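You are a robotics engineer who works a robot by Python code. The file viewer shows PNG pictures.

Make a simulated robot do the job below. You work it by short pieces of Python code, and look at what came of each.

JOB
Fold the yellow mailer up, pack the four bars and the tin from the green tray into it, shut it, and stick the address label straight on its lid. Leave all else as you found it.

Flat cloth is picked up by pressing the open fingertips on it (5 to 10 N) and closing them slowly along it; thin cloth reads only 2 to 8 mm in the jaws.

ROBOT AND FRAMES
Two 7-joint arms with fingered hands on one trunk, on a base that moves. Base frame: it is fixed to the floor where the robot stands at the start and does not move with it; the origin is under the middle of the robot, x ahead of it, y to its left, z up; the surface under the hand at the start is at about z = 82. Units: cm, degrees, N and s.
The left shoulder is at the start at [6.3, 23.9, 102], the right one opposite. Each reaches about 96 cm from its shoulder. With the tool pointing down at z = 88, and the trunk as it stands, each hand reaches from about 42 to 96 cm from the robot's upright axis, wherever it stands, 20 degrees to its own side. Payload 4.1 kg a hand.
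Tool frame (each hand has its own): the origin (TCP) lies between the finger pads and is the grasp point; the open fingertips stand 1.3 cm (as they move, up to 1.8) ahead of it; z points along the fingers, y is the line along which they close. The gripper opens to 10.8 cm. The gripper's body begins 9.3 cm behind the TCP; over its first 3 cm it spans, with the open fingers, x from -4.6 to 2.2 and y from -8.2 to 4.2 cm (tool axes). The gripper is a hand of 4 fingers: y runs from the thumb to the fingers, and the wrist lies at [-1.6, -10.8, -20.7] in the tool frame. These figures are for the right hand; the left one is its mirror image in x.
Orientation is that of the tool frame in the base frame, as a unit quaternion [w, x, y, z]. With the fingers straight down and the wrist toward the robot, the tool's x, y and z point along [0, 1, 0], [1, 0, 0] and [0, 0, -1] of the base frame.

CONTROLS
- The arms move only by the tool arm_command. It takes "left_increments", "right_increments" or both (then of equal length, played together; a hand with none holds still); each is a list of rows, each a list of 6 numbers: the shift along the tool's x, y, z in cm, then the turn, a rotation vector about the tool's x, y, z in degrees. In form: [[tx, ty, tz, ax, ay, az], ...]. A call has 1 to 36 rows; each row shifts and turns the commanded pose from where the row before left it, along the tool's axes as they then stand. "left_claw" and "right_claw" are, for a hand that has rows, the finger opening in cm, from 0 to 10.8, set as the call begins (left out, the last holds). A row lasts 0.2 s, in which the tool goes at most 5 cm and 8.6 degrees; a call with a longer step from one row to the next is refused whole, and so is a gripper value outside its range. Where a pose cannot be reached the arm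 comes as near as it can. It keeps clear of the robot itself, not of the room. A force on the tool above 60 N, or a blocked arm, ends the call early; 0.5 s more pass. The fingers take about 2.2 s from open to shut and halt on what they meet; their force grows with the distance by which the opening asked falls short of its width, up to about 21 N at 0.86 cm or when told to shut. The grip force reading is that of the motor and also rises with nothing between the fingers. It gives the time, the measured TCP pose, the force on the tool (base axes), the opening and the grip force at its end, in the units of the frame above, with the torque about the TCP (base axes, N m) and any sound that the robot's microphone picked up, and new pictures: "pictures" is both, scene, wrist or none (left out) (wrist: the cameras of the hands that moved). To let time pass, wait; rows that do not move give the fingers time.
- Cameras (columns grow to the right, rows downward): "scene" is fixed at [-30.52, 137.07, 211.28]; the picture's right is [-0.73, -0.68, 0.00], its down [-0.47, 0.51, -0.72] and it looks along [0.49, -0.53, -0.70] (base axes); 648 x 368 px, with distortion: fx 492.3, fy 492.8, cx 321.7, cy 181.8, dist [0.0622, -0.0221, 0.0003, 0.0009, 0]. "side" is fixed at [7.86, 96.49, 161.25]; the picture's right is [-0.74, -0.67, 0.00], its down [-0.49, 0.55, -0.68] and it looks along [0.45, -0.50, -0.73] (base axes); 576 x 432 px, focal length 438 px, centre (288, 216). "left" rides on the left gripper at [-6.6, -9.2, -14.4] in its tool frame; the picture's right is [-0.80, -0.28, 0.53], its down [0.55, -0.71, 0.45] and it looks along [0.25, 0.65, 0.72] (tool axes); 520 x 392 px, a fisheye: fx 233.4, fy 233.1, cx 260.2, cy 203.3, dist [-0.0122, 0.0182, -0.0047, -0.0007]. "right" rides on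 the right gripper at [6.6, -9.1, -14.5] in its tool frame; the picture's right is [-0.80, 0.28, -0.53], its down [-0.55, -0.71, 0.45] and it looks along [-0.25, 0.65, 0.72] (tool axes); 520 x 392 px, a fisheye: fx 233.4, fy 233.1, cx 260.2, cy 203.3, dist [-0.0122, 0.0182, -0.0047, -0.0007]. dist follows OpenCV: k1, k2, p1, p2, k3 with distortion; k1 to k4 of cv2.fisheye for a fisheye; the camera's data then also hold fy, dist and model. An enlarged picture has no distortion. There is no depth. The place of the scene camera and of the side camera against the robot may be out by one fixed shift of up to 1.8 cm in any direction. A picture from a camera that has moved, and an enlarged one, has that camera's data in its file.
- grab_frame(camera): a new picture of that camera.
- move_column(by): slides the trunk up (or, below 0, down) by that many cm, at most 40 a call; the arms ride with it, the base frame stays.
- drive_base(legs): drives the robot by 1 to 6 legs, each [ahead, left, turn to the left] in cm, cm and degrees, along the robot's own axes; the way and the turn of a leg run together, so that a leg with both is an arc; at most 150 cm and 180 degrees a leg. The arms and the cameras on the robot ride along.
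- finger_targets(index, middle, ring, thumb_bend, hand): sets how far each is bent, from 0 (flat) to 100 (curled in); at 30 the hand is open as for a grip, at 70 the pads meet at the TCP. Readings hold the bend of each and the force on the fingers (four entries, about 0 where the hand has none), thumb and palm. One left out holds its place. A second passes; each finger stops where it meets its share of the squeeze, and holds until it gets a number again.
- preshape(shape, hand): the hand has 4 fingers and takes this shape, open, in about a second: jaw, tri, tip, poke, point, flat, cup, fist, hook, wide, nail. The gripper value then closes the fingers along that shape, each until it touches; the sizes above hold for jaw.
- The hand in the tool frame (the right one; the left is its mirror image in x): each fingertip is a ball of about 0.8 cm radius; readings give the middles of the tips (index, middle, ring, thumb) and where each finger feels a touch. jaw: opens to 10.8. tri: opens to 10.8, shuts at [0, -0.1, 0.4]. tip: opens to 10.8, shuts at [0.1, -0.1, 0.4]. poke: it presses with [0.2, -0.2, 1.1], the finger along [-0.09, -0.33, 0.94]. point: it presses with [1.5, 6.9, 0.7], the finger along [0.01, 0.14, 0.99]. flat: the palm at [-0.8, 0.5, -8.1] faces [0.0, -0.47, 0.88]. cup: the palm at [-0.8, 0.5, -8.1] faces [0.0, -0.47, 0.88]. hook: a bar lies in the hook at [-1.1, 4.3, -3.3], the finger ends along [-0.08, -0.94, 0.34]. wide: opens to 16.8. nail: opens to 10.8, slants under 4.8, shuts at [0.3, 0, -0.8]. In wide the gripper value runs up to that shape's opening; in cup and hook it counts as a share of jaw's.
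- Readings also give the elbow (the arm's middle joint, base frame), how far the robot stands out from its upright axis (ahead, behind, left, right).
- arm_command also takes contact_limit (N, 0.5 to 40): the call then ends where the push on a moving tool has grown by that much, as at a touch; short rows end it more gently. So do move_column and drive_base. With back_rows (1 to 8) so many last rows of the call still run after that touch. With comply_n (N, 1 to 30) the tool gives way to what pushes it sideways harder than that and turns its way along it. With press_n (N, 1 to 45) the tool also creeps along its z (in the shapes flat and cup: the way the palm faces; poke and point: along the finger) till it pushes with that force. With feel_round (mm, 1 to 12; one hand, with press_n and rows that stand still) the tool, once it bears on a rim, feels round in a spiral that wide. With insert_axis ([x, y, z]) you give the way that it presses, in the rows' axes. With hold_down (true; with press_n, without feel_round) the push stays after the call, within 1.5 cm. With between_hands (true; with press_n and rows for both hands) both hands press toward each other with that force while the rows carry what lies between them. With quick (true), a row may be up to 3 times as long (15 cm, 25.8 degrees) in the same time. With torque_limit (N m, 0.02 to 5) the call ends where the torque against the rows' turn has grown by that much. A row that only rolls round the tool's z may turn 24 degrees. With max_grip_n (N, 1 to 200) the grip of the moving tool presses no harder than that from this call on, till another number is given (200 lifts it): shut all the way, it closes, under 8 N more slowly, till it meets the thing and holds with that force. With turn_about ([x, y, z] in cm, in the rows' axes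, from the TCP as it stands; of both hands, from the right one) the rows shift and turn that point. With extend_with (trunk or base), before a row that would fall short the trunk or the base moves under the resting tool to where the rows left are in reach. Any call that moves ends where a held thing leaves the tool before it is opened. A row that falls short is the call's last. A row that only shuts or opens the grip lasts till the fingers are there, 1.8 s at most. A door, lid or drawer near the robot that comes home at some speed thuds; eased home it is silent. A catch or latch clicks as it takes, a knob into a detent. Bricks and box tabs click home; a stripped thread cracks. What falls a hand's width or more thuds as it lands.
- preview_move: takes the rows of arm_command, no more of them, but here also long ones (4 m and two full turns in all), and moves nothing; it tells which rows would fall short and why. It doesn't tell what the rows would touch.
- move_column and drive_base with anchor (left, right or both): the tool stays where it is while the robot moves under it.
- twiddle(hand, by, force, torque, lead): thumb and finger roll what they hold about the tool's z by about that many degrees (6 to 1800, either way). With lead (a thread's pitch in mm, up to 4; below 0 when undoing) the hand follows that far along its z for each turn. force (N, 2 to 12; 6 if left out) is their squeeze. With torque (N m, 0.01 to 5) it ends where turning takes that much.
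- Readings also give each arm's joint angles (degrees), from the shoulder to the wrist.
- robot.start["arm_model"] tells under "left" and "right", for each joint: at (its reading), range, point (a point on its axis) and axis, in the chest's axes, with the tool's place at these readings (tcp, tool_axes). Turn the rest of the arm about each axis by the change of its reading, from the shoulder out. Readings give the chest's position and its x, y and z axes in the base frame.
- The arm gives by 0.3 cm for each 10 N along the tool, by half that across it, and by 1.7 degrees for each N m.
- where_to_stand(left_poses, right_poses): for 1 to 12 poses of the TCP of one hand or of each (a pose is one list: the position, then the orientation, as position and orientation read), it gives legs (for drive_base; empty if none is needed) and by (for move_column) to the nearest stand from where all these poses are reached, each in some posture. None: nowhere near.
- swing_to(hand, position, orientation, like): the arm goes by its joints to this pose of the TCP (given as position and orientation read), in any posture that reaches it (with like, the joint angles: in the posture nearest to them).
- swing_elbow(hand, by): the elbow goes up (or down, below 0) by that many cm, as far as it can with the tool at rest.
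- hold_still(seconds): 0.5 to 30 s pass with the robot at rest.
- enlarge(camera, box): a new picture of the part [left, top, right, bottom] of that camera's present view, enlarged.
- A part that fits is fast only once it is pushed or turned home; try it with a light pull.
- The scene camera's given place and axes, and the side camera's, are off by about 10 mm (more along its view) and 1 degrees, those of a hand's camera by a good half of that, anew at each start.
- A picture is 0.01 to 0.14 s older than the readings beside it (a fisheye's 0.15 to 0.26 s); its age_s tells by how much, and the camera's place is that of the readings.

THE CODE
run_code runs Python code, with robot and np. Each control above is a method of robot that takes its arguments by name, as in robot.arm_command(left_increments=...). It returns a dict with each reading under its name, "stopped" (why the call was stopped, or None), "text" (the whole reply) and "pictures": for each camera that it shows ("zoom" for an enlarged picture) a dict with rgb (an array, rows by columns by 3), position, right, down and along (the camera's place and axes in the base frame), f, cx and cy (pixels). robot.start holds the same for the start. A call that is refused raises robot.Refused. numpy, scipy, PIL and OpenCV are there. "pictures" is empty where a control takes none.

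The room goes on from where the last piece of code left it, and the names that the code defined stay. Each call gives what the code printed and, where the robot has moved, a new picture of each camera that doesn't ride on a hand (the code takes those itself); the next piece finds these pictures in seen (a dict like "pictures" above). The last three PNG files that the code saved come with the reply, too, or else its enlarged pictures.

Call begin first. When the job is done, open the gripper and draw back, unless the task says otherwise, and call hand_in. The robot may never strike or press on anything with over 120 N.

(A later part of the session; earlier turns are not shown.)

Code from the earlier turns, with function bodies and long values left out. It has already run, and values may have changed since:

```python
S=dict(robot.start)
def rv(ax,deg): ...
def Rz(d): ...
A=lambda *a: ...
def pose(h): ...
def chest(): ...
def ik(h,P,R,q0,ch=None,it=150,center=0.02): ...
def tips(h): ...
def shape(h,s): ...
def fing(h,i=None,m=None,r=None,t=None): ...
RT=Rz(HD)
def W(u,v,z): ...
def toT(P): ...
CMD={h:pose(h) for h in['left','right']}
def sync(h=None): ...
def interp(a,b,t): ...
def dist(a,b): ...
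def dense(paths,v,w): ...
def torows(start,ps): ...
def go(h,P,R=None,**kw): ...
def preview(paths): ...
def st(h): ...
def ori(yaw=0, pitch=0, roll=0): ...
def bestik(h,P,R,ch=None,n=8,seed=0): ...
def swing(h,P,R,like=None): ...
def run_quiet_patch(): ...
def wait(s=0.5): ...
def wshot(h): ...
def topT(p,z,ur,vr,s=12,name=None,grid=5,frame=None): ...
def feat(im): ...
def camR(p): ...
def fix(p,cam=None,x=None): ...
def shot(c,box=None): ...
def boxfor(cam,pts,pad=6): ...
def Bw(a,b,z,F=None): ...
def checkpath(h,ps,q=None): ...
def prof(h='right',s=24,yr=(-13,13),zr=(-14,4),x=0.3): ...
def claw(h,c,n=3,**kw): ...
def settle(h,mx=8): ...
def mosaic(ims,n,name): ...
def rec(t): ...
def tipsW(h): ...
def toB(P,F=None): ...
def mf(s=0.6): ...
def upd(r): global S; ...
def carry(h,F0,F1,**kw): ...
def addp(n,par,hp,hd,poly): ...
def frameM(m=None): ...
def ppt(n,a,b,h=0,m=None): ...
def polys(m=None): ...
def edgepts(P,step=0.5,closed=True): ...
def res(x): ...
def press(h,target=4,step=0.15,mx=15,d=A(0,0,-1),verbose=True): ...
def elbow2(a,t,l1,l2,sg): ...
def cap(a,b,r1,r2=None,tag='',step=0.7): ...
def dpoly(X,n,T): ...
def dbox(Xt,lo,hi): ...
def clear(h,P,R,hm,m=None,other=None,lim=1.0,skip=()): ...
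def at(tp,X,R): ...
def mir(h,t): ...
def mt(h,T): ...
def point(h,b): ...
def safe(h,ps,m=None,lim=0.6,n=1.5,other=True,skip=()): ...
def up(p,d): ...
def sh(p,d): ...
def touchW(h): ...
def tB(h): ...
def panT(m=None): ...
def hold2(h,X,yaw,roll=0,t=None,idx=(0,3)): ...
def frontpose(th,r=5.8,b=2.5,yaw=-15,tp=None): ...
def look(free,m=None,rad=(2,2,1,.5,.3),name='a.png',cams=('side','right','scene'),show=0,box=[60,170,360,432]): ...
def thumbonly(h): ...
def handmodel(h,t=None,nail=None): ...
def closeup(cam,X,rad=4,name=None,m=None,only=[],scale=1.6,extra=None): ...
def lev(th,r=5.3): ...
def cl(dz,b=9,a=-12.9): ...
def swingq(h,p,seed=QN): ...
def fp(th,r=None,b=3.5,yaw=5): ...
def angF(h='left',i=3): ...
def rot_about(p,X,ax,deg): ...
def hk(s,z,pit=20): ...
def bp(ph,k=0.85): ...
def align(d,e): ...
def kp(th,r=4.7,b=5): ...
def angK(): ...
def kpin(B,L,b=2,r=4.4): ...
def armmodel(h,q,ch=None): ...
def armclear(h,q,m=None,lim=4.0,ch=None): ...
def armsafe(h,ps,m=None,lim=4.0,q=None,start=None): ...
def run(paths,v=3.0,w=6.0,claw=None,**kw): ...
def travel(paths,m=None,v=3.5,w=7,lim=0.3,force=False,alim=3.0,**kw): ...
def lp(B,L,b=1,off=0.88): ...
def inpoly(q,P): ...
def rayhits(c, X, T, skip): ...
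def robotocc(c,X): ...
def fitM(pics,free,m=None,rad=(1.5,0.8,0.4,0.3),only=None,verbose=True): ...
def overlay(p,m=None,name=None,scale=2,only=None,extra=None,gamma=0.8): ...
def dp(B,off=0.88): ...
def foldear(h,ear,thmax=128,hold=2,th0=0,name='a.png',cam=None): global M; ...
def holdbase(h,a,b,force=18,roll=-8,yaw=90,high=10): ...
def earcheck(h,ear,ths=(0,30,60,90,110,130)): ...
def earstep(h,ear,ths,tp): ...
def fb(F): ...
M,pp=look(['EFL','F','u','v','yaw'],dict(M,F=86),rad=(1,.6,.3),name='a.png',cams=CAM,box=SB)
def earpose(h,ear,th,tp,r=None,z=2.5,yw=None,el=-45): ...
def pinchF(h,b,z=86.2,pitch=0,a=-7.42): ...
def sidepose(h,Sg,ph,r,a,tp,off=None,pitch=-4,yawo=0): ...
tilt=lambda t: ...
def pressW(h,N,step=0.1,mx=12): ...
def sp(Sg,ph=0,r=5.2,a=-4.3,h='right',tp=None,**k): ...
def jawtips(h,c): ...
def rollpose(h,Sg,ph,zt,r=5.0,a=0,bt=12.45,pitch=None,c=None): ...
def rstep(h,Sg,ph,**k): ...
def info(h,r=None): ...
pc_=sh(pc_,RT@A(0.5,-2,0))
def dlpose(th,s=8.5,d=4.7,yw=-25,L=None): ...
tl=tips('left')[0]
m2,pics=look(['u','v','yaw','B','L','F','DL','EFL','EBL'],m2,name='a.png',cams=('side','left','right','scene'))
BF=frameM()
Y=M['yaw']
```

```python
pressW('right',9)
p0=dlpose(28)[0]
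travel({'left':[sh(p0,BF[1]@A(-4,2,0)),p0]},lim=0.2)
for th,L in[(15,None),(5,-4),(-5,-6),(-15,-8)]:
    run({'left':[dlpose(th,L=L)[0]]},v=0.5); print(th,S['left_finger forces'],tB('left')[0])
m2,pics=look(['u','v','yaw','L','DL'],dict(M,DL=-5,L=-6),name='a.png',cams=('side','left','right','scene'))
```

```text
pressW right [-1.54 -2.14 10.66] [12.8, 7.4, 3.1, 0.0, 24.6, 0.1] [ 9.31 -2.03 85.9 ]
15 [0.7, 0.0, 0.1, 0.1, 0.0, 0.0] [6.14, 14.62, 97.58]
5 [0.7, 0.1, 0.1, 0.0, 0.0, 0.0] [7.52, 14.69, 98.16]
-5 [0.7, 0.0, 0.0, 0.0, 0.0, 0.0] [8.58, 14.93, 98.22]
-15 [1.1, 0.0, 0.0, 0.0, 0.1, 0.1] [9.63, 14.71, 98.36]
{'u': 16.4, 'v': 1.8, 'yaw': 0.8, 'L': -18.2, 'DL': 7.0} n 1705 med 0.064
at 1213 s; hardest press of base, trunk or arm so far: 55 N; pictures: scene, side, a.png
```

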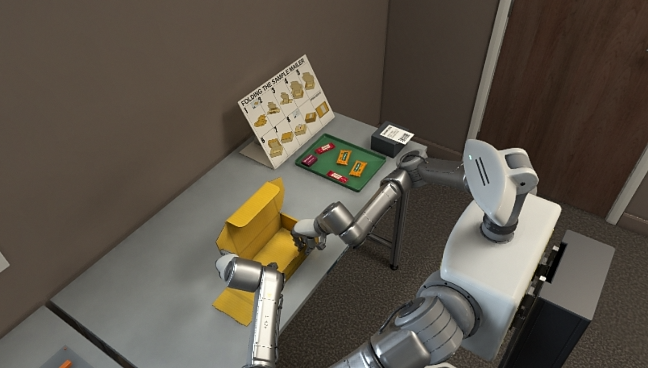

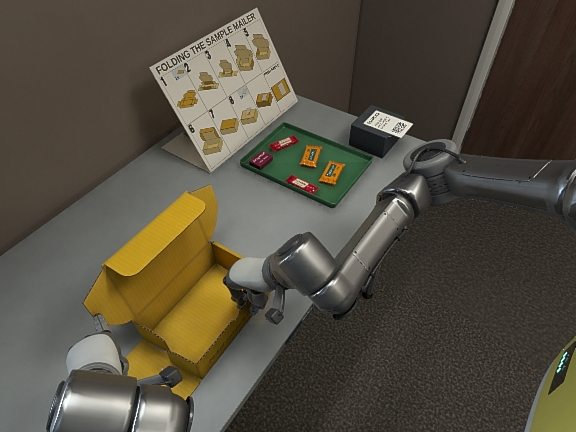

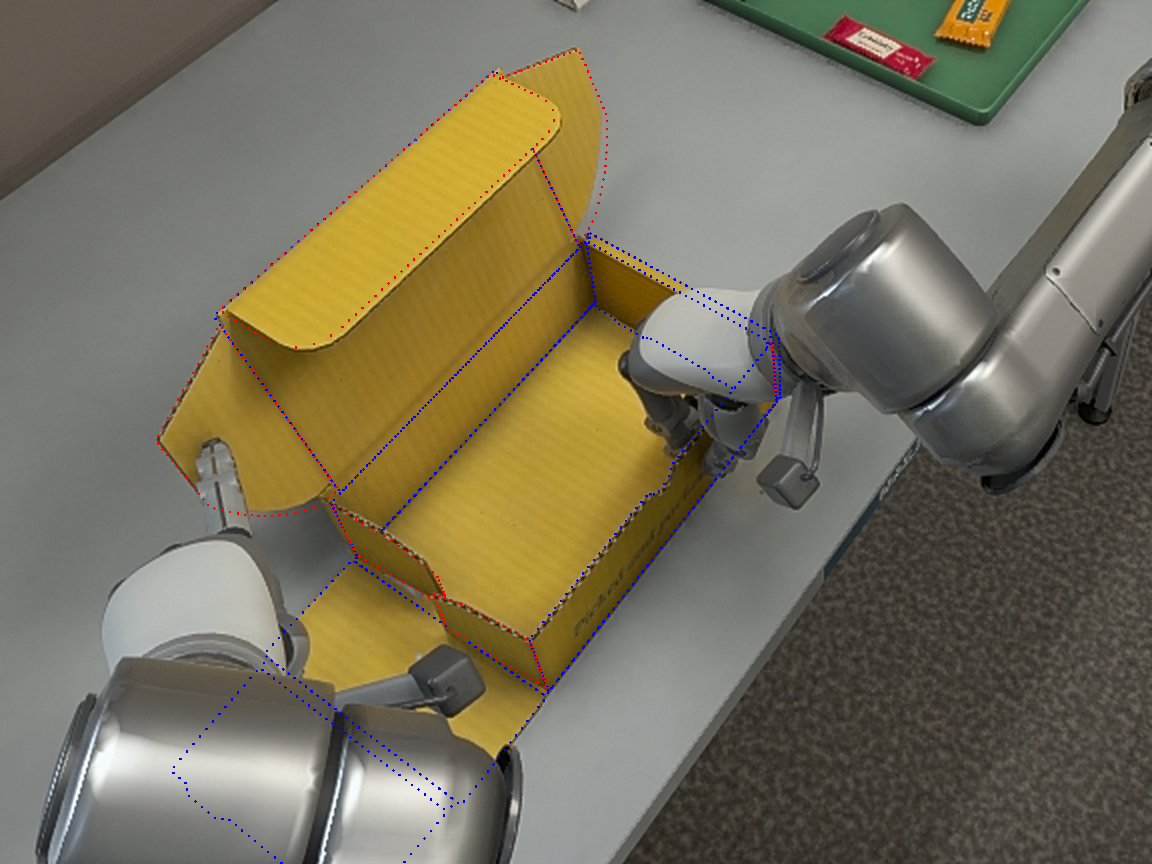

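```python
m2,pics=look(['B','L','DL'],dict(m2,B=85,L=-9),name='b.png',cams=('side','left','right','scene'))
run({'left':[dlpose(15)[0],dlpose(30)[0]]},v=0.6)
go('left',CMD['left'][0]+BF[1]@A(-3,3,0))
m2,pics=look(['u','v','yaw','B','L','DL','EBL','EFL'],dict(M,DL=11,L=-4,B=88),name='a.png',cams=('side','left','right','scene'))
print([np.round(toB(ppt('DL',14.25+s,10.5+d,0.075,m2),frameM(m2)),2) for s,d in[(6.35,5.9),(4.45,4.9),(2.95,3.9),(1.85,2.9),(0.95,1.9)]])
```

```text
{'B': 85.0, 'L': -6.6, 'DL': 7.4} n 1772 med 0.06
{'u': 16.3, 'v': 1.9, 'yaw': 1.3, 'B': 85.4, 'L': -4.2, 'DL': 13.8, 'EBL': 94.8, 'EFL': 84.6} n 1836 med 0.074
[array([ 7.5 , 16.21, 95.41]), array([ 7.45, 15.24, 93.5 ]), array([ 7.45, 14.27, 91.98]), array([ 7.52, 13.3 , 90.85]), array([ 7.62, 12.33, 89.93])]
at 1216 s; hardest press of base, trunk or arm so far: 55 N; pictures: scene, side, b.png, a.png
```

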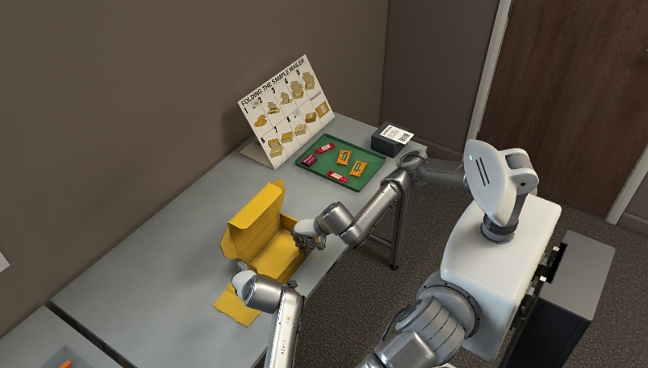

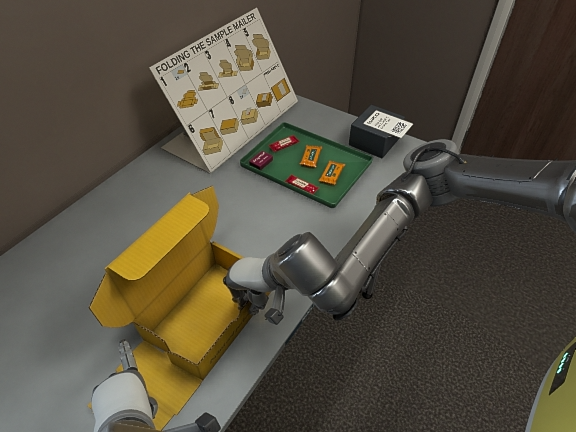

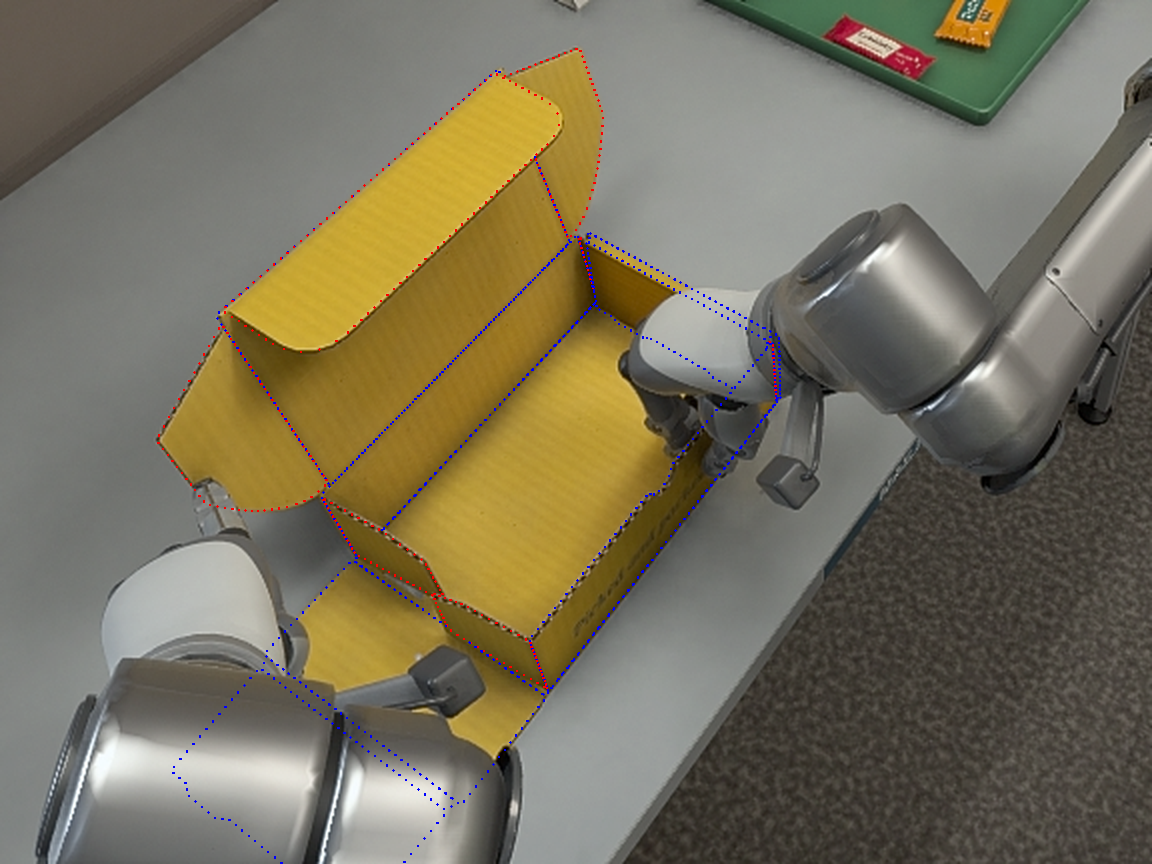

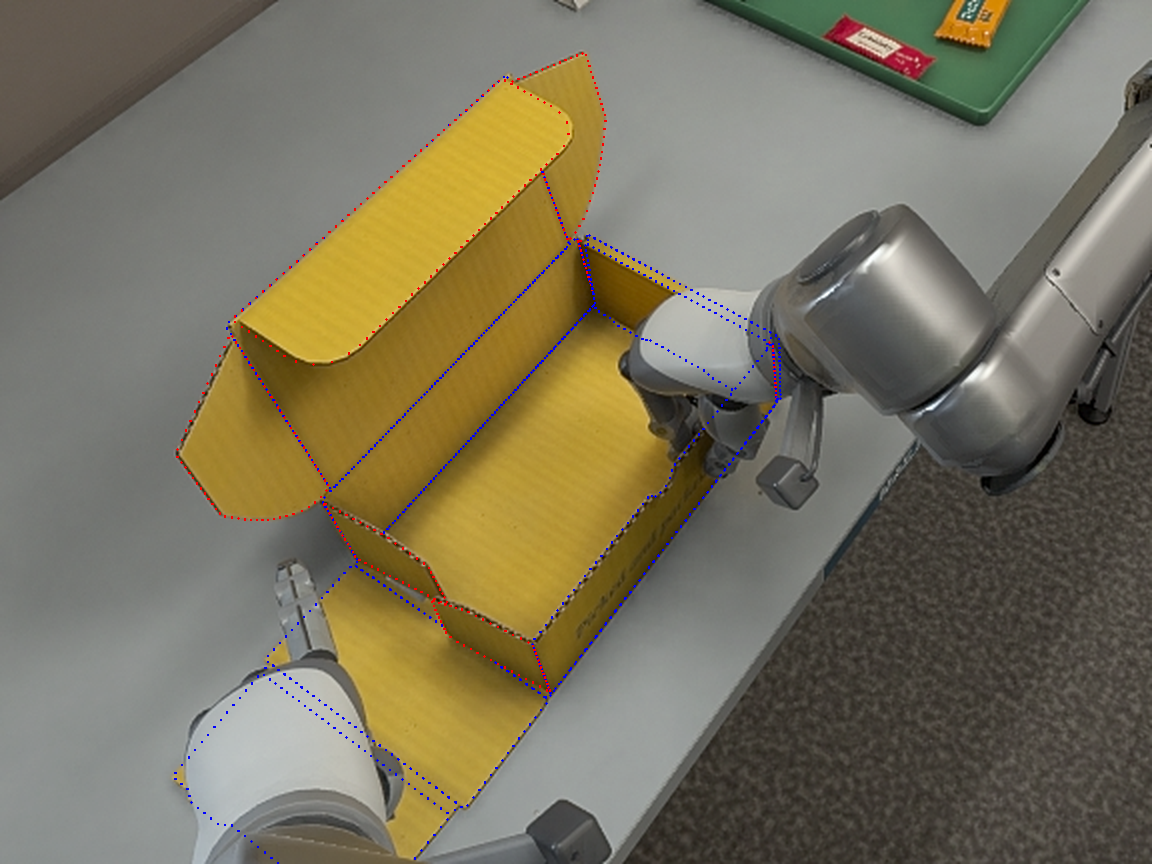

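```python
M.update(m2); BF=frameM(); Y=M['yaw']
p0=earpose('left','EFL',70,tl)[0]
travel({'left':[sh(p0,BF[1]@A(0,5,8)),sh(p0,BF[1]@A(0,1.5,0.5)),p0]},lim=0.2)
run({'left':[earpose('left','EFL',t,tl)[0] for t in (85,100,112,122)]},v=1,w=4); print(S['left_finger forces'])
run({'left':[earpose('left','EFL',t,tl)[0] for t in (110,95,80,70)]},v=1,w=4)
pI0=at(tl,Bw(-4.3,30,88),ori(Y-90,-4))
travel({'left':[sh(CMD['left'],BF[1]@A(0,3,3)),pI0]})
m2,pics=look(['u','v','yaw','B','L','F','EBL','EFL'],dict(M,EFL=92),name='a.png',cams=('side','left','right','scene')); M.update(m2); BF=frameM(); Y=M['yaw']
st('right')
```

```text
[0.5, 0.1, 0.0, 0.0, 0.0, 0.1]
{'u': 16.3, 'v': 1.9, 'yaw': 1.3, 'B': 84.7, 'L': -3.2, 'F': 90.7, 'EBL': 94.7, 'EFL': 97.3} n 2034 med 0.071
right uvz [ 9.35 -2.2  85.93] err [ 0.04 -0.17  0.03] F [-0.1 -0.1  7.5] ff [11.4, 6.6, 3.0, 0.0, 21.3, 0.0] q [53, 33, -76, 113, 20, -84, 86]
at 1225 s; hardest press of base, trunk or arm so far: 55 N; pictures: scene, side, a.png
```

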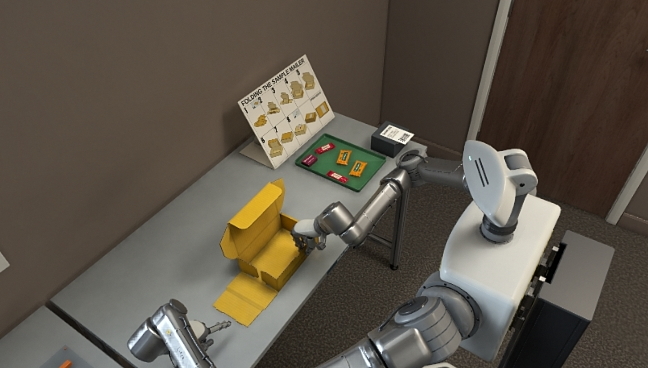

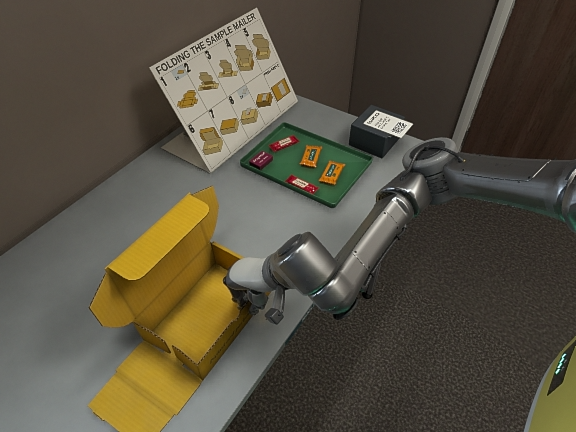

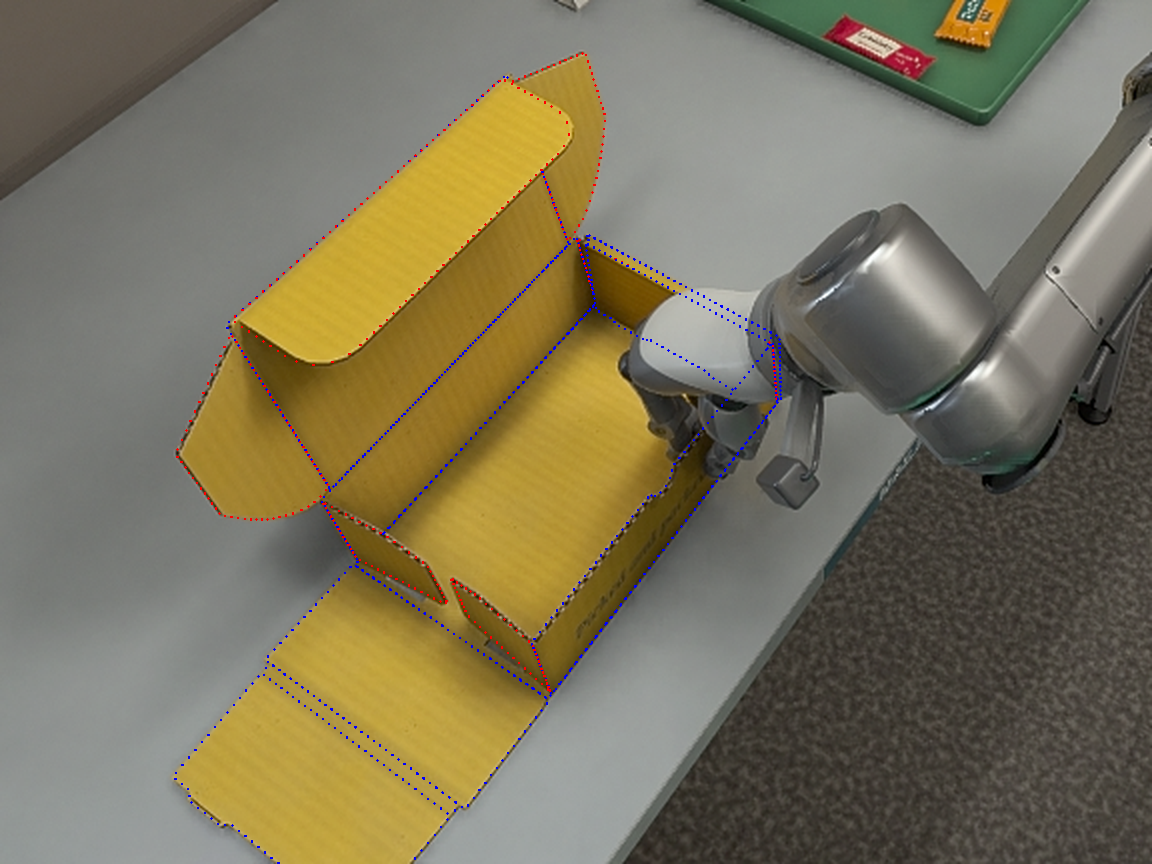

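```python
pF=up(CMD['right'],0.25); XB=Bw(7.45,0,82.05); axB=BF[1][:,1]
tilt=lambda t: rot_about(pF,XB,axB,t)
print(preview({'right':[tilt(11),tilt(22)]}), armsafe('right',[tilt(11),tilt(22)],False))
run({'right':[tilt(t) for t in (0,5,10,16,22)]},v=0.7,w=2.5); st('right')
c=toT(XB-rv(axB,21)@BF[1][:,0]*7.45)
Mt=dict(M,u=c[0],v=c[1],ty=21,dz=7.45*np.sin(np.radians(21)))
Mt,pics=look(['u','v','yaw','ty','tx','dz','B'],Mt,name='a.png',cams=('side','left','right','scene'))
print([np.round(toB(ppt('IL',a,26,-0.075,Mt)),2) for a in(-5.2,-4,-2.6)])
for b in(24.3,24.6,24.9):
    pI=at(tl,Bw(-4.0,b,83.1),ori(Y-90,-4)); print(b,clear('left',*pI,handmodel('left'),Mt,None,0.8))
```

```text
every row is in reach
right fingertips at the last pose, as now bent (base frame): [[45.6, 70.4, 90.5], [45.9, 68.6, 90.5], [46.5, 66.9, 91.1], [44.5, 69.5, 91.1]] {}
right uvz [11.95 -2.07 90.92] err [ 0.05 -0.1  -0.36] F [-0.  -0.1 -0.2] ff [12.0, 5.8, 2.2, 0.1, 19.6, 0.0] q [63, 32, -65, 102, 55, -88, 74]
{'u': 16.9, 'v': 2.0, 'yaw': 0.2, 'ty': 20.9, 'tx': 0.2, 'dz': 2.9, 'B': 84.4} n 1962 med 0.08
[array([-3.7 , 26.11, 86.92]), array([-2.58, 26.09, 86.49]), array([-1.28, 26.07, 85.99])]
24.3 {'table:idxtip': 0.3, 'IL:idx': -0.2}
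24.6 {'table:idxtip': 0.3, 'IL:idx': 0.1}
24.9 {'table:idxtip': 0.3, 'IL:idx': 0.3}
at 1228 s; hardest press of base, trunk or arm so far: 55 N; pictures: scene, side, a.png
```

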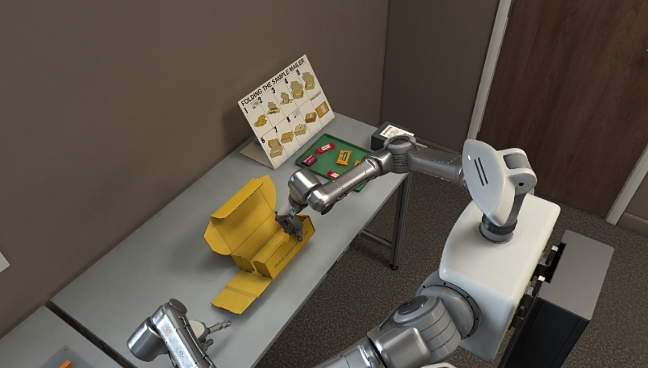

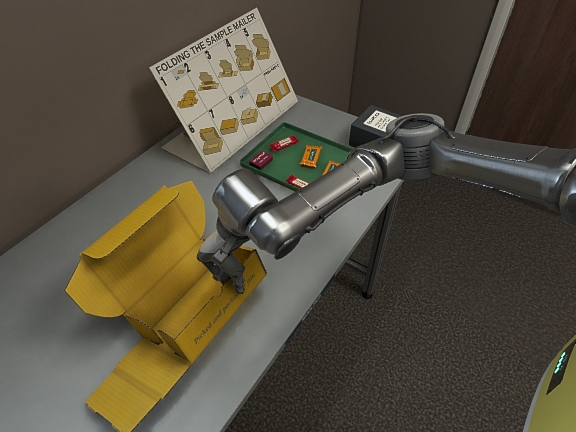

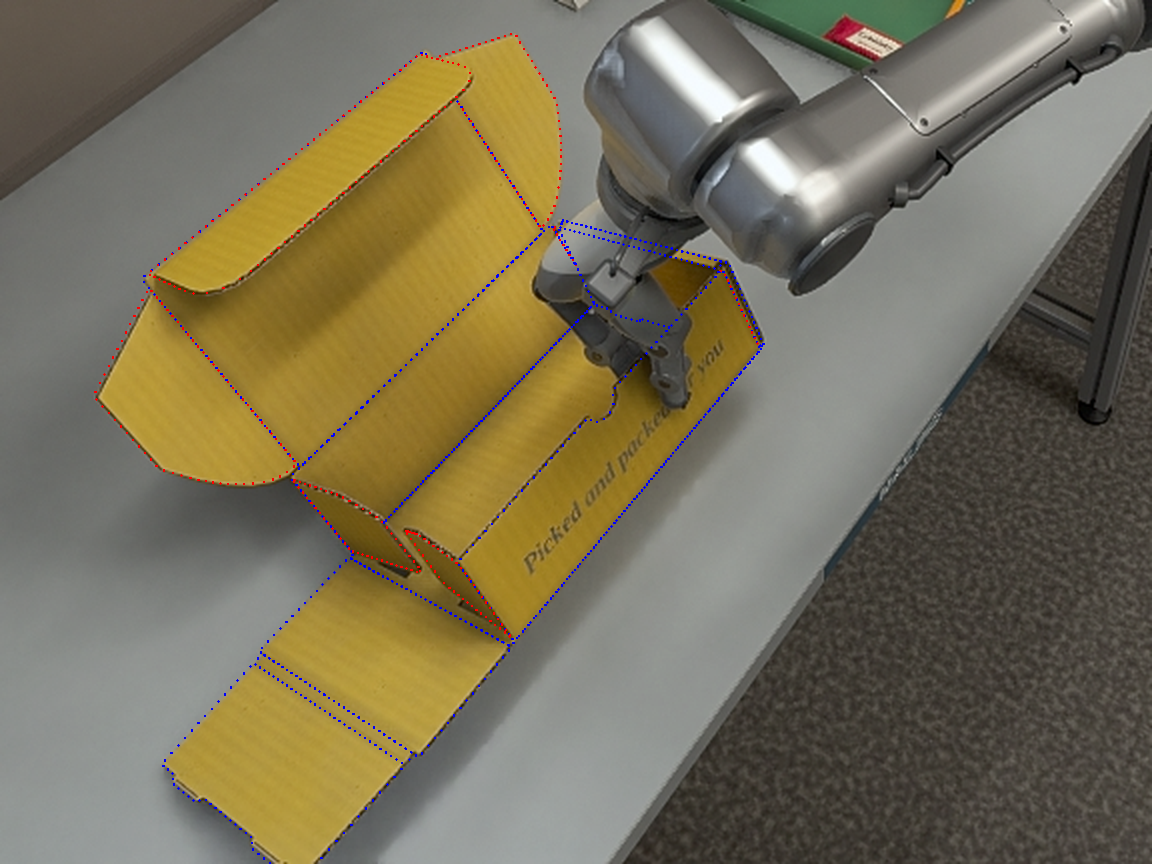

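```python
pI=at(tl,Bw(-3.6,24.5,83.15),ori(Y-90,-4))
travel({'left':[sh(pI,BF[1]@A(0,4,2)),sh(pI,BF[1]@A(0,3,0.2))]},m=Mt,lim=0.1)
run({'left':[pI]},v=0.5); st('left')
run({'right':[tilt(t) for t in (16,10,5,1,0)]},v=0.6,w=2); st('left'); st('right'); print(tB('left'))
pressW('right',8)
m2,pics=look(['u','v','yaw','SL','B','L'],dict(M,SL=15),name='a.png',cams=('side','left','right','scene'))
M.update({k:m2[k] for k in('u','v','yaw','B','L')}); BF=frameM(); Y=M['yaw']
print(toB(tipsW('left')[0]),toB(pose('left')[0]+pose('left')[1]@tl))
```

```text
left uvz [13.26 36.87 81.25] err [ 0.04 -0.08  0.07] F [-0.  -0.2 -0.3] ff [0.0, 0.1, 0.0, 0.0, 0.0, 0.1] q [44, 57, -47, 79, 102, -70, -71]
left uvz [13.27 36.88 81.25] err [ 0.05 -0.07  0.07] F [-0.1  0.1 -0.8] ff [0.4, 0.0, 0.1, 0.0, 0.0, 0.0] q [44, 57, -47, 79, 102, -70, -71]
right uvz [ 9.34 -2.26 85.9 ] err [ 0.03 -0.22 -0.25] F [ 0.3 -1.   2.3] ff [13.3, 5.9, 2.2, 0.0, 20.9, 0.0] q [53, 33, -76, 113, 20, -85, 87]
[[-3.52, 25.28, 85.81], None, None, None]
pressW right [-0.53 -2.55  8.41] [13.9, 5.2, 1.9, 0.0, 21.6, 0.1] [ 9.31 -2.03 85.85]
{'u': 16.4, 'v': 1.6, 'yaw': -0.9, 'SL': 15.0, 'B': 84.8, 'L': -2.7} n 1936 med 0.062
[-4.02598893 24.10479275 83.83834468] [-4.64463172 24.59455784 83.2317878 ]
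at 1238 s; hardest press of base, trunk or arm so far: 55 N; pictures: scene, side, a.png
```

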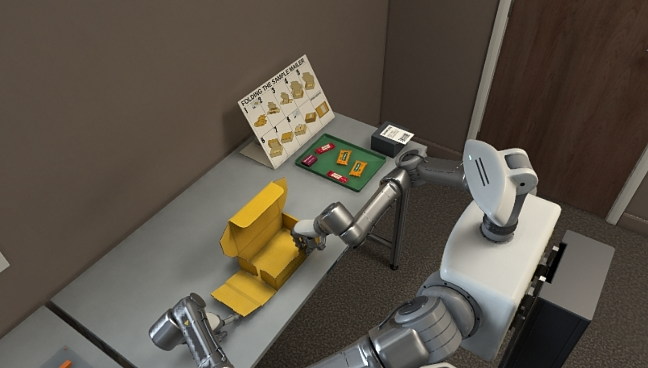

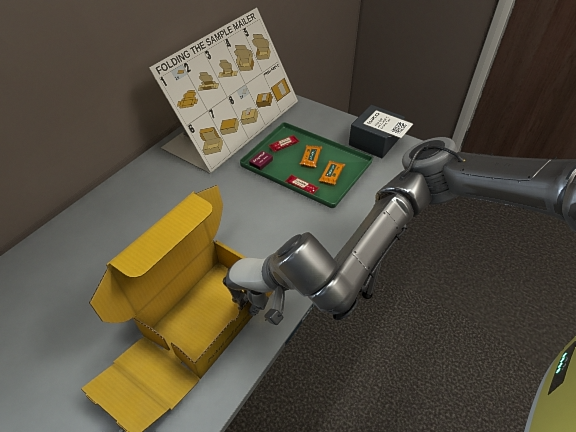

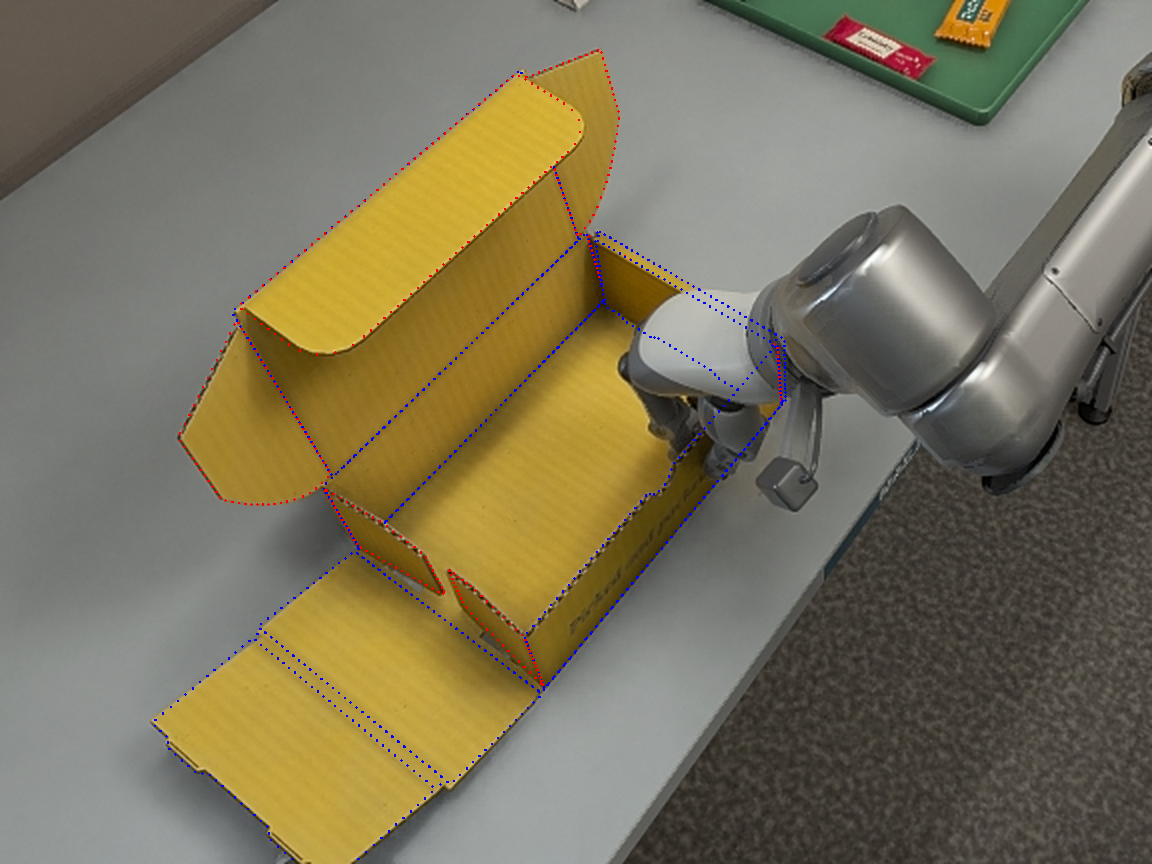

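```python
print(tips('left')[0],S['left_bend'],tl)
spl=lambda Sg,ph,r,a: sp(Sg,ph,r,a,h='left',tp=tl)
for Sg,ph,r_,a in [(19,0,5.3,-4.5),(25,0,5.25,-4.4),(31,0,5.2,-4.3),(38,0,5.2,-4.1),(45,0,5.2,-3.9),(47,10,5,-3.5),(55,12,5,-3),(63,13,5,-2.5),(71,13,5,-2.2),(78,14,5,-2)]:
    run({'left':[spl(Sg,ph,r_,a)]},v=0.55,w=3); print(Sg,S['left_finger forces'],tB('left')[0],np.round(toB(tipsW('left')[0]),1),S['right_wrist_force'])
    if S['left_finger forces'][0]>3.5: break
m2,pics=look(['u','v','yaw','SL','TL','B','L','DL'],dict(M,SL=Sg,TL=13),name='a.png',cams=('side','left','right','scene'))
overlay(pics[2],m2,'b.png')
```

```text
[-0.74 10.88 -3.34] [0.0, 99.0, 100.0, 100.0] [-1.34 10.41 -2.7 ]
19 [0.5, 0.0, 0.1, 0.0, 0.0, 0.0] [-4.07, 25.39, 86.05] [-4.  24.6 84.2] [-0.2, -2.2, 8.0]
25 [0.7, 0.0, 0.0, 0.1, 0.0, 0.0] [-4.1, 24.62, 88.32] [-4.2 24.  86.1] [0.0, -3.3, 8.5]
31 [1.1, 0.0, 0.1, 0.0, 0.0, 0.0] [-3.82, 22.26, 88.95] [-4.2 22.6 88.1] [-0.5, -1.9, 6.7]
38 [0.9, 0.1, 0.0, 0.0, 0.1, 0.1] [-3.25, 22.55, 89.31] [-3.6 23.  88.6] [-0.7, -2.1, 9.4]
45 [0.8, 0.1, 0.0, 0.0, 0.0, 0.0] [-2.7, 21.17, 91.07] [-3.1 21.6 90.4] [0.9, -2.6, 8.6]
47 [0.8, 0.1, 0.0, 0.1, 0.0, 0.0] [-2.71, 19.6, 91.83] [-3.1 20.2 91.3] [0.1, -2.1, 8.1]
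55 [0.8, 0.1, 0.0, 0.0, 0.1, 0.1] [-2.4, 18.46, 92.51] [-2.4 19.  92.3] [0.4, -2.4, 8.2]
63 [0.9, 0.0, 0.0, 0.1, 0.0, 0.0] [-2.19, 16.57, 92.96] [-2.7 17.5 93.1] [-0.8, -3.5, 6.4]
71 [0.9, 0.1, 0.1, 0.0, 0.0, 0.1] [-2.25, 14.2, 94.55] [-2.7 15.1 94.6] [0.8, -2.2, 6.6]
78 [0.9, 0.0, 0.0, 0.1, 0.0, 0.0] [-2.02, 13.41, 93.76] [-2.3 14.4 94.1] [-2.0, -0.2, 6.1]
{'u': 16.4, 'v': 1.7, 'yaw': -0.6, 'SL': 75.4, 'TL': 21.6, 'B': 85.4, 'L': -3.4, 'DL': 13.7} n 1652 med 0.065
at 1251 s; hardest press of base, trunk or arm so far: 55 N; pictures: scene, side, a.png, b.png
```

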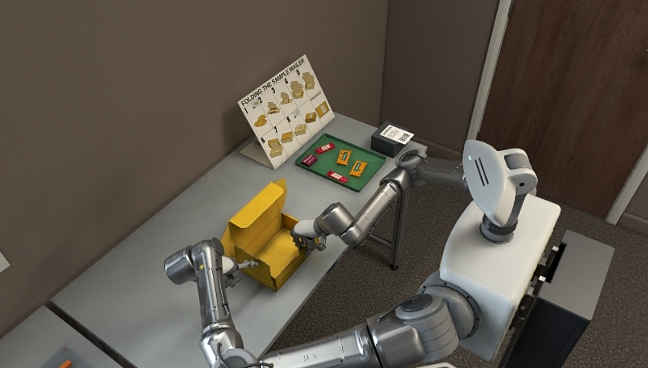

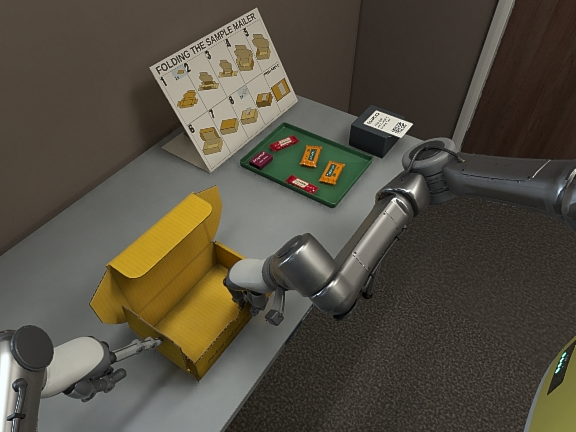

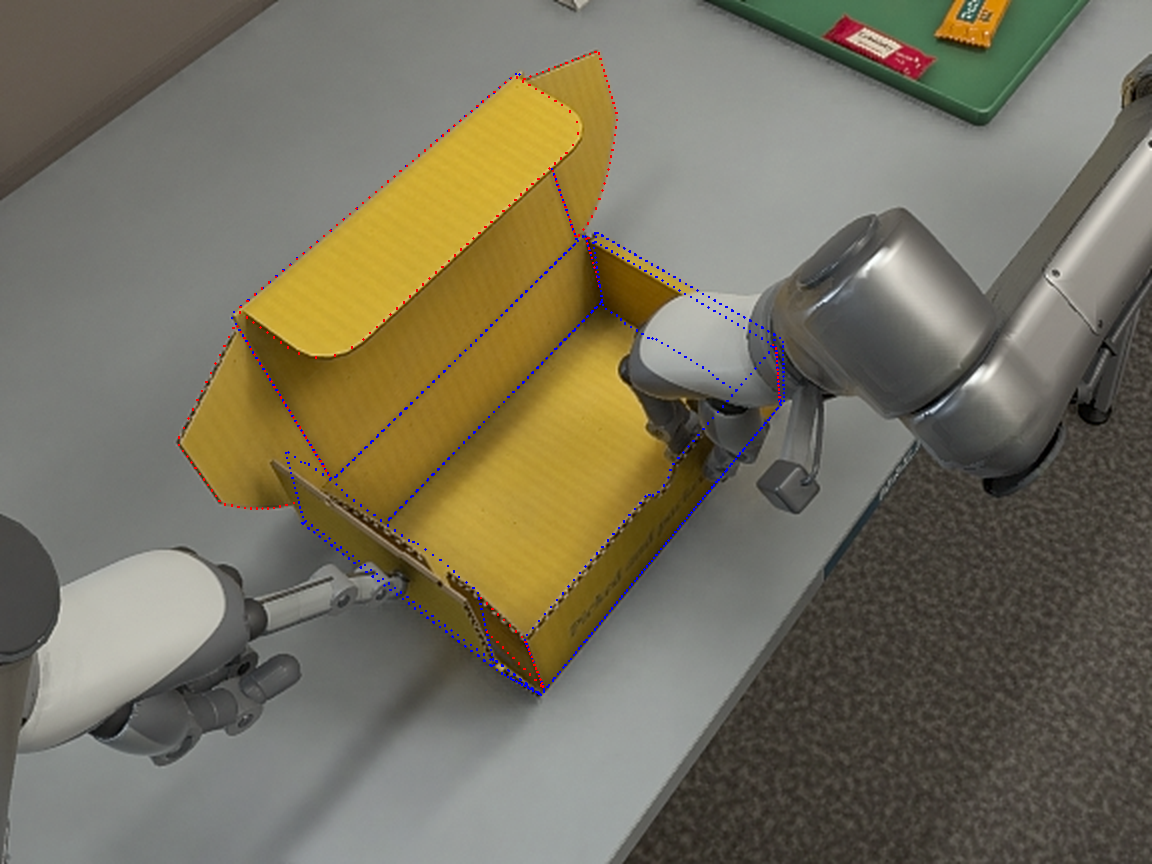

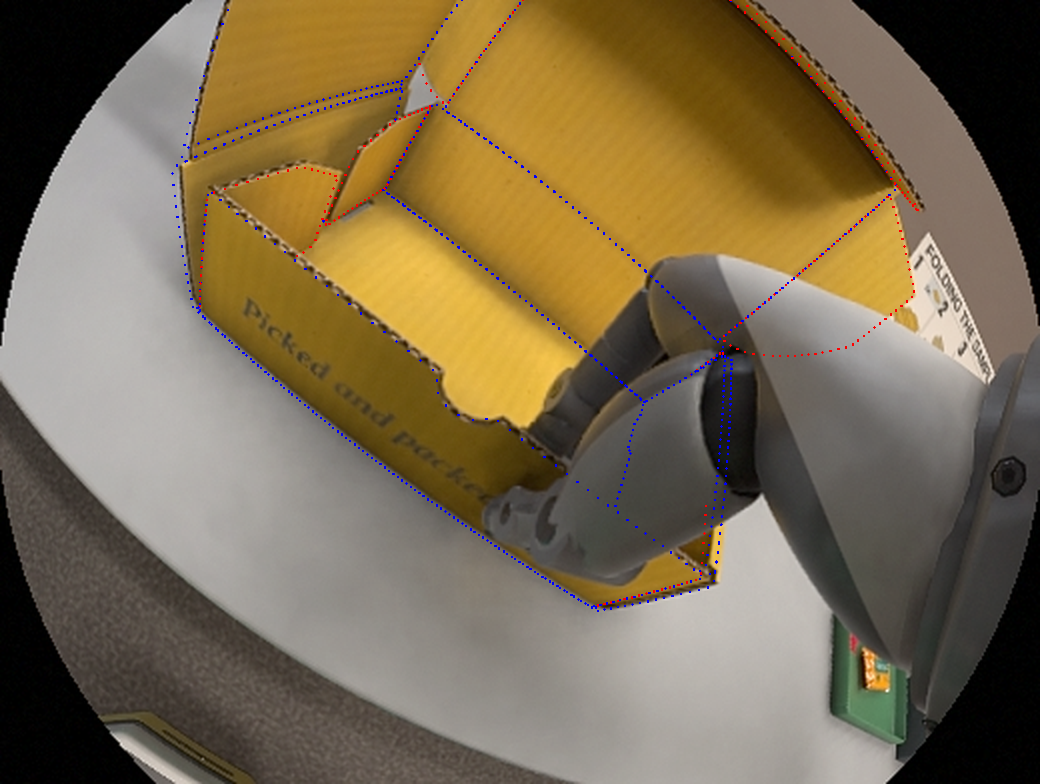

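```python
M.update({k:m2[k] for k in('u','v','yaw','B','L','DL')}); BF=frameM(); Y=M['yaw']
print(safe('left',[spl(91,40,5,-2),spl(90,70,5,-1.7),spl(90,106,5,-1)],dict(M,SL=0),lim=0.5))
for Sg,ph,a in [(87,15,-2),(91,22,-2),(91,34,-2),(91,46,-2),(91,58,-2),(90,70,-1.7),(90,82,-1.4),(90,94,-1.2),(90,106,-1)]:
    run({'left':[spl(Sg,ph,5.0,a)]},v=0.6,w=3); print(Sg,ph,S['left_finger forces'],tB('left')[0],np.round(toB(tipsW('left')[0]),1),S['right_wrist_force'])
    if S['left_finger forces'][0]>4.0: break
m2,pics=look(['u','v','yaw','SL','IL','B','L','F'],dict(M,SL=88,TL=ph*0.6,IL=ph*0.4-5),name='a.png',cams=('side','left','right','scene'))
overlay(pics[2],m2,'b.png')
```

```text
{}
87 15 [0.7, 0.0, 0.0, 0.0, 0.1, 0.1] [-2.25, 11.04, 94.22] [-2.6 12.  94.4] [0.0, -1.1, 5.9]
91 22 [1.1, 0.0, 0.1, 0.0, 0.0, 0.0] [-2.06, 8.86, 95.27] [-2.4  9.7 95.2] [0.5, -2.2, 6.6]
91 34 [6.3, 0.0, 0.1, 0.0, 0.1, 0.1] [-2.18, 8.06, 94.86] [-2.   8.7 94.9] [0.8, -1.5, 5.9]
{'u': 16.3, 'v': 1.7, 'yaw': -0.6, 'SL': 87.0, 'IL': 18.6, 'B': 85.0, 'L': -2.9, 'F': 90.5} n 1616 med 0.049
at 1255 s; hardest press of base, trunk or arm so far: 55 N; pictures: scene, side, a.png, b.png
```

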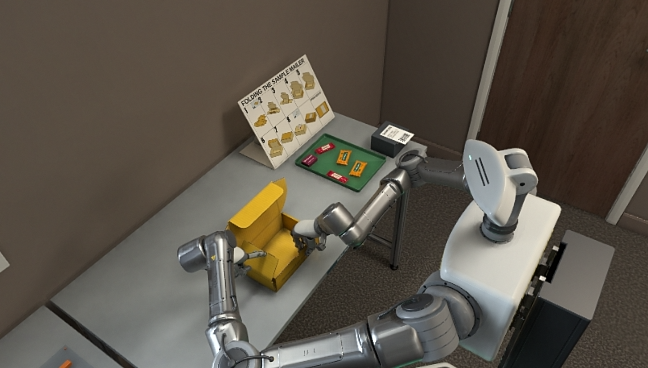

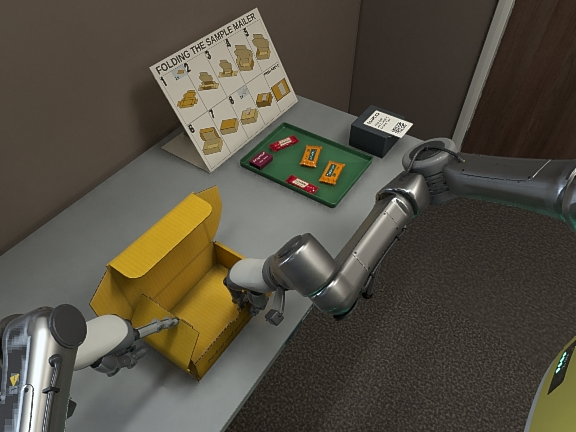

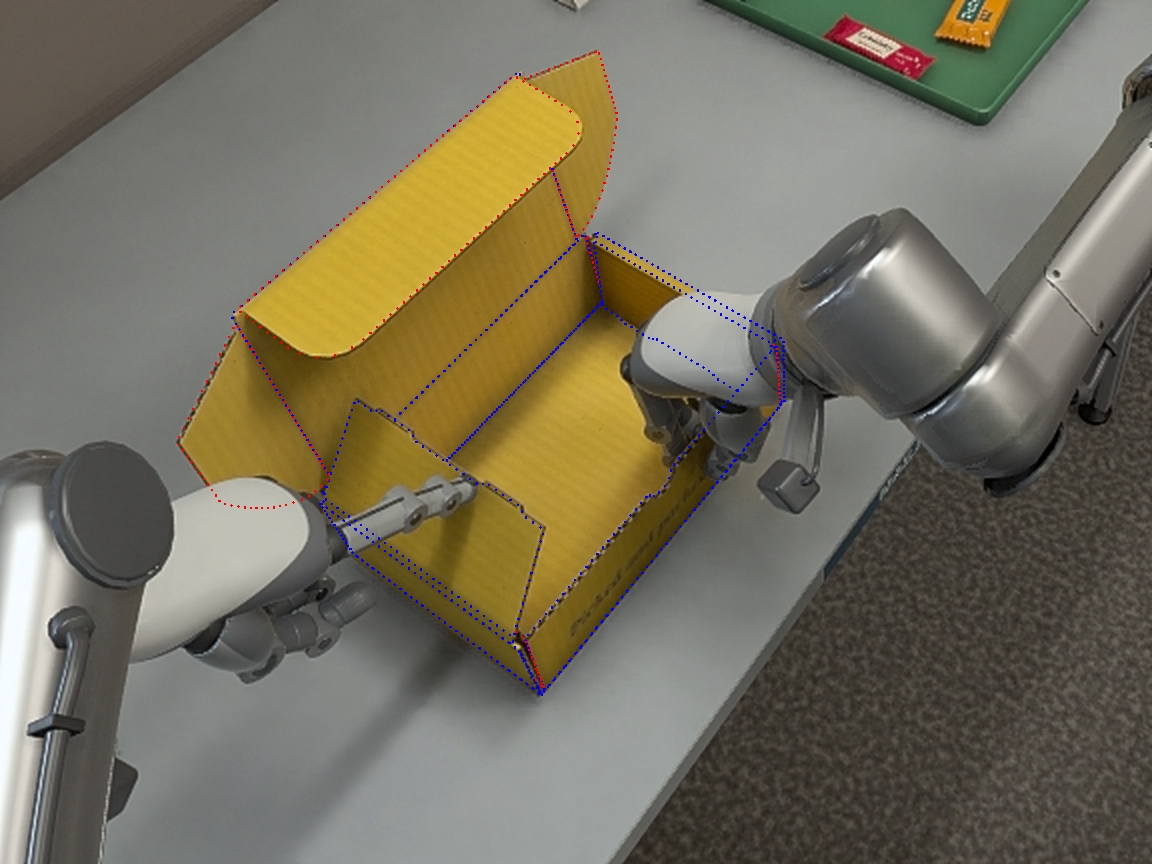

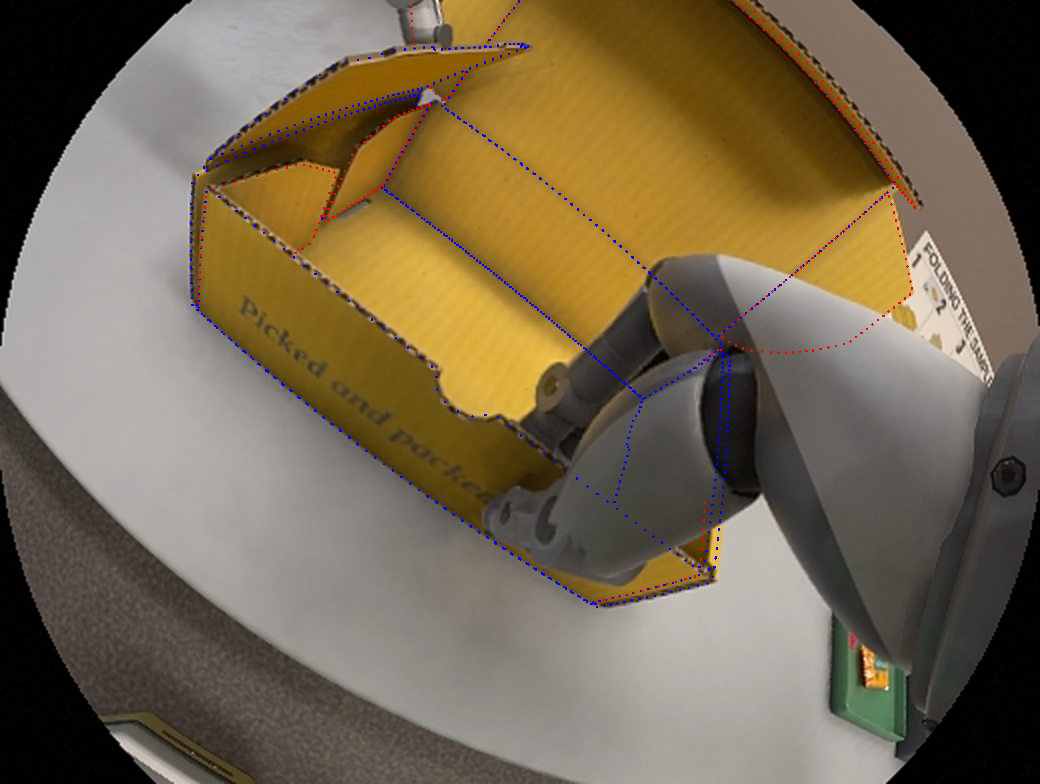

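```python
wait(0.5); print(S['left_finger forces'],tips('left')[0])
for Sg,ph,a in [(90,44,-1.8),(90,56,-1.6),(90,68,-1.4),(90,80,-1.2),(90,92,-1.0),(90,105,-0.8)]:
    run({'left':[spl(Sg,ph,4.6,a)]*2},v=0.6,w=3); print(Sg,ph,S['left_finger forces'],tB('left')[0],np.round(toB(tipsW('left')[0]),1),S['right_wrist_force'])
    if S['left_finger forces'][0]>4.5: break
m2,pics=look(['u','v','yaw','SL','IL','B','L','F'],dict(M,SL=88,TL=ph*0.6,IL=ph*0.4-5),name='a.png',cams=('side','left','right','scene'))
overlay(pics[2],m2,'b.png')
```

```text
[2.0, 0.1, 0.0, 0.1, 0.0, 0.1] [-1.  10.7 -3.1]
90 44 [1.4, 0.0, 0.1, 0.0, 0.0, 0.0] [-1.46, 7.8, 93.73] [-1.8  8.6 93.9] [-0.6, -1.0, 4.9]
90 56 [1.5, 0.0, 0.0, 0.0, 0.0, 0.0] [-2.02, 7.46, 92.37] [-2.3  8.  92.8] [-0.4, -0.1, 5.0]
90 68 [2.2, 0.0, 0.1, 0.0, 0.0, 0.0] [-2.06, 7.17, 91.88] [-2.1  7.4 92.4] [0.2, -0.1, 4.8]
90 80 [2.3, 0.0, 0.1, 0.1, 0.1, 0.1] [-1.52, 6.53, 90.9] [-1.5  6.8 91.5] [-0.9, -0.8, 5.6]
90 92 [2.1, 0.0, 0.0, 0.0, 0.0, 0.1] [-1.11, 6.27, 90.15] [-1.1  6.3 90.7] [-1.2, -0.2, 4.3]
90 105 [1.9, 0.0, 0.1, 0.0, 0.1, 0.0] [-0.61, 6.24, 88.95] [-0.6  6.2 89.6] [-0.8, -0.2, 5.2]
{'u': 16.2, 'v': 1.9, 'yaw': 1.0, 'SL': 87.7, 'IL': 31.3, 'B': 84.8, 'L': -2.4, 'F': 91.8} n 1605 med 0.073
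at 1263 s; hardest press of base, trunk or arm so far: 55 N; pictures: scene, side, a.png, b.png
```

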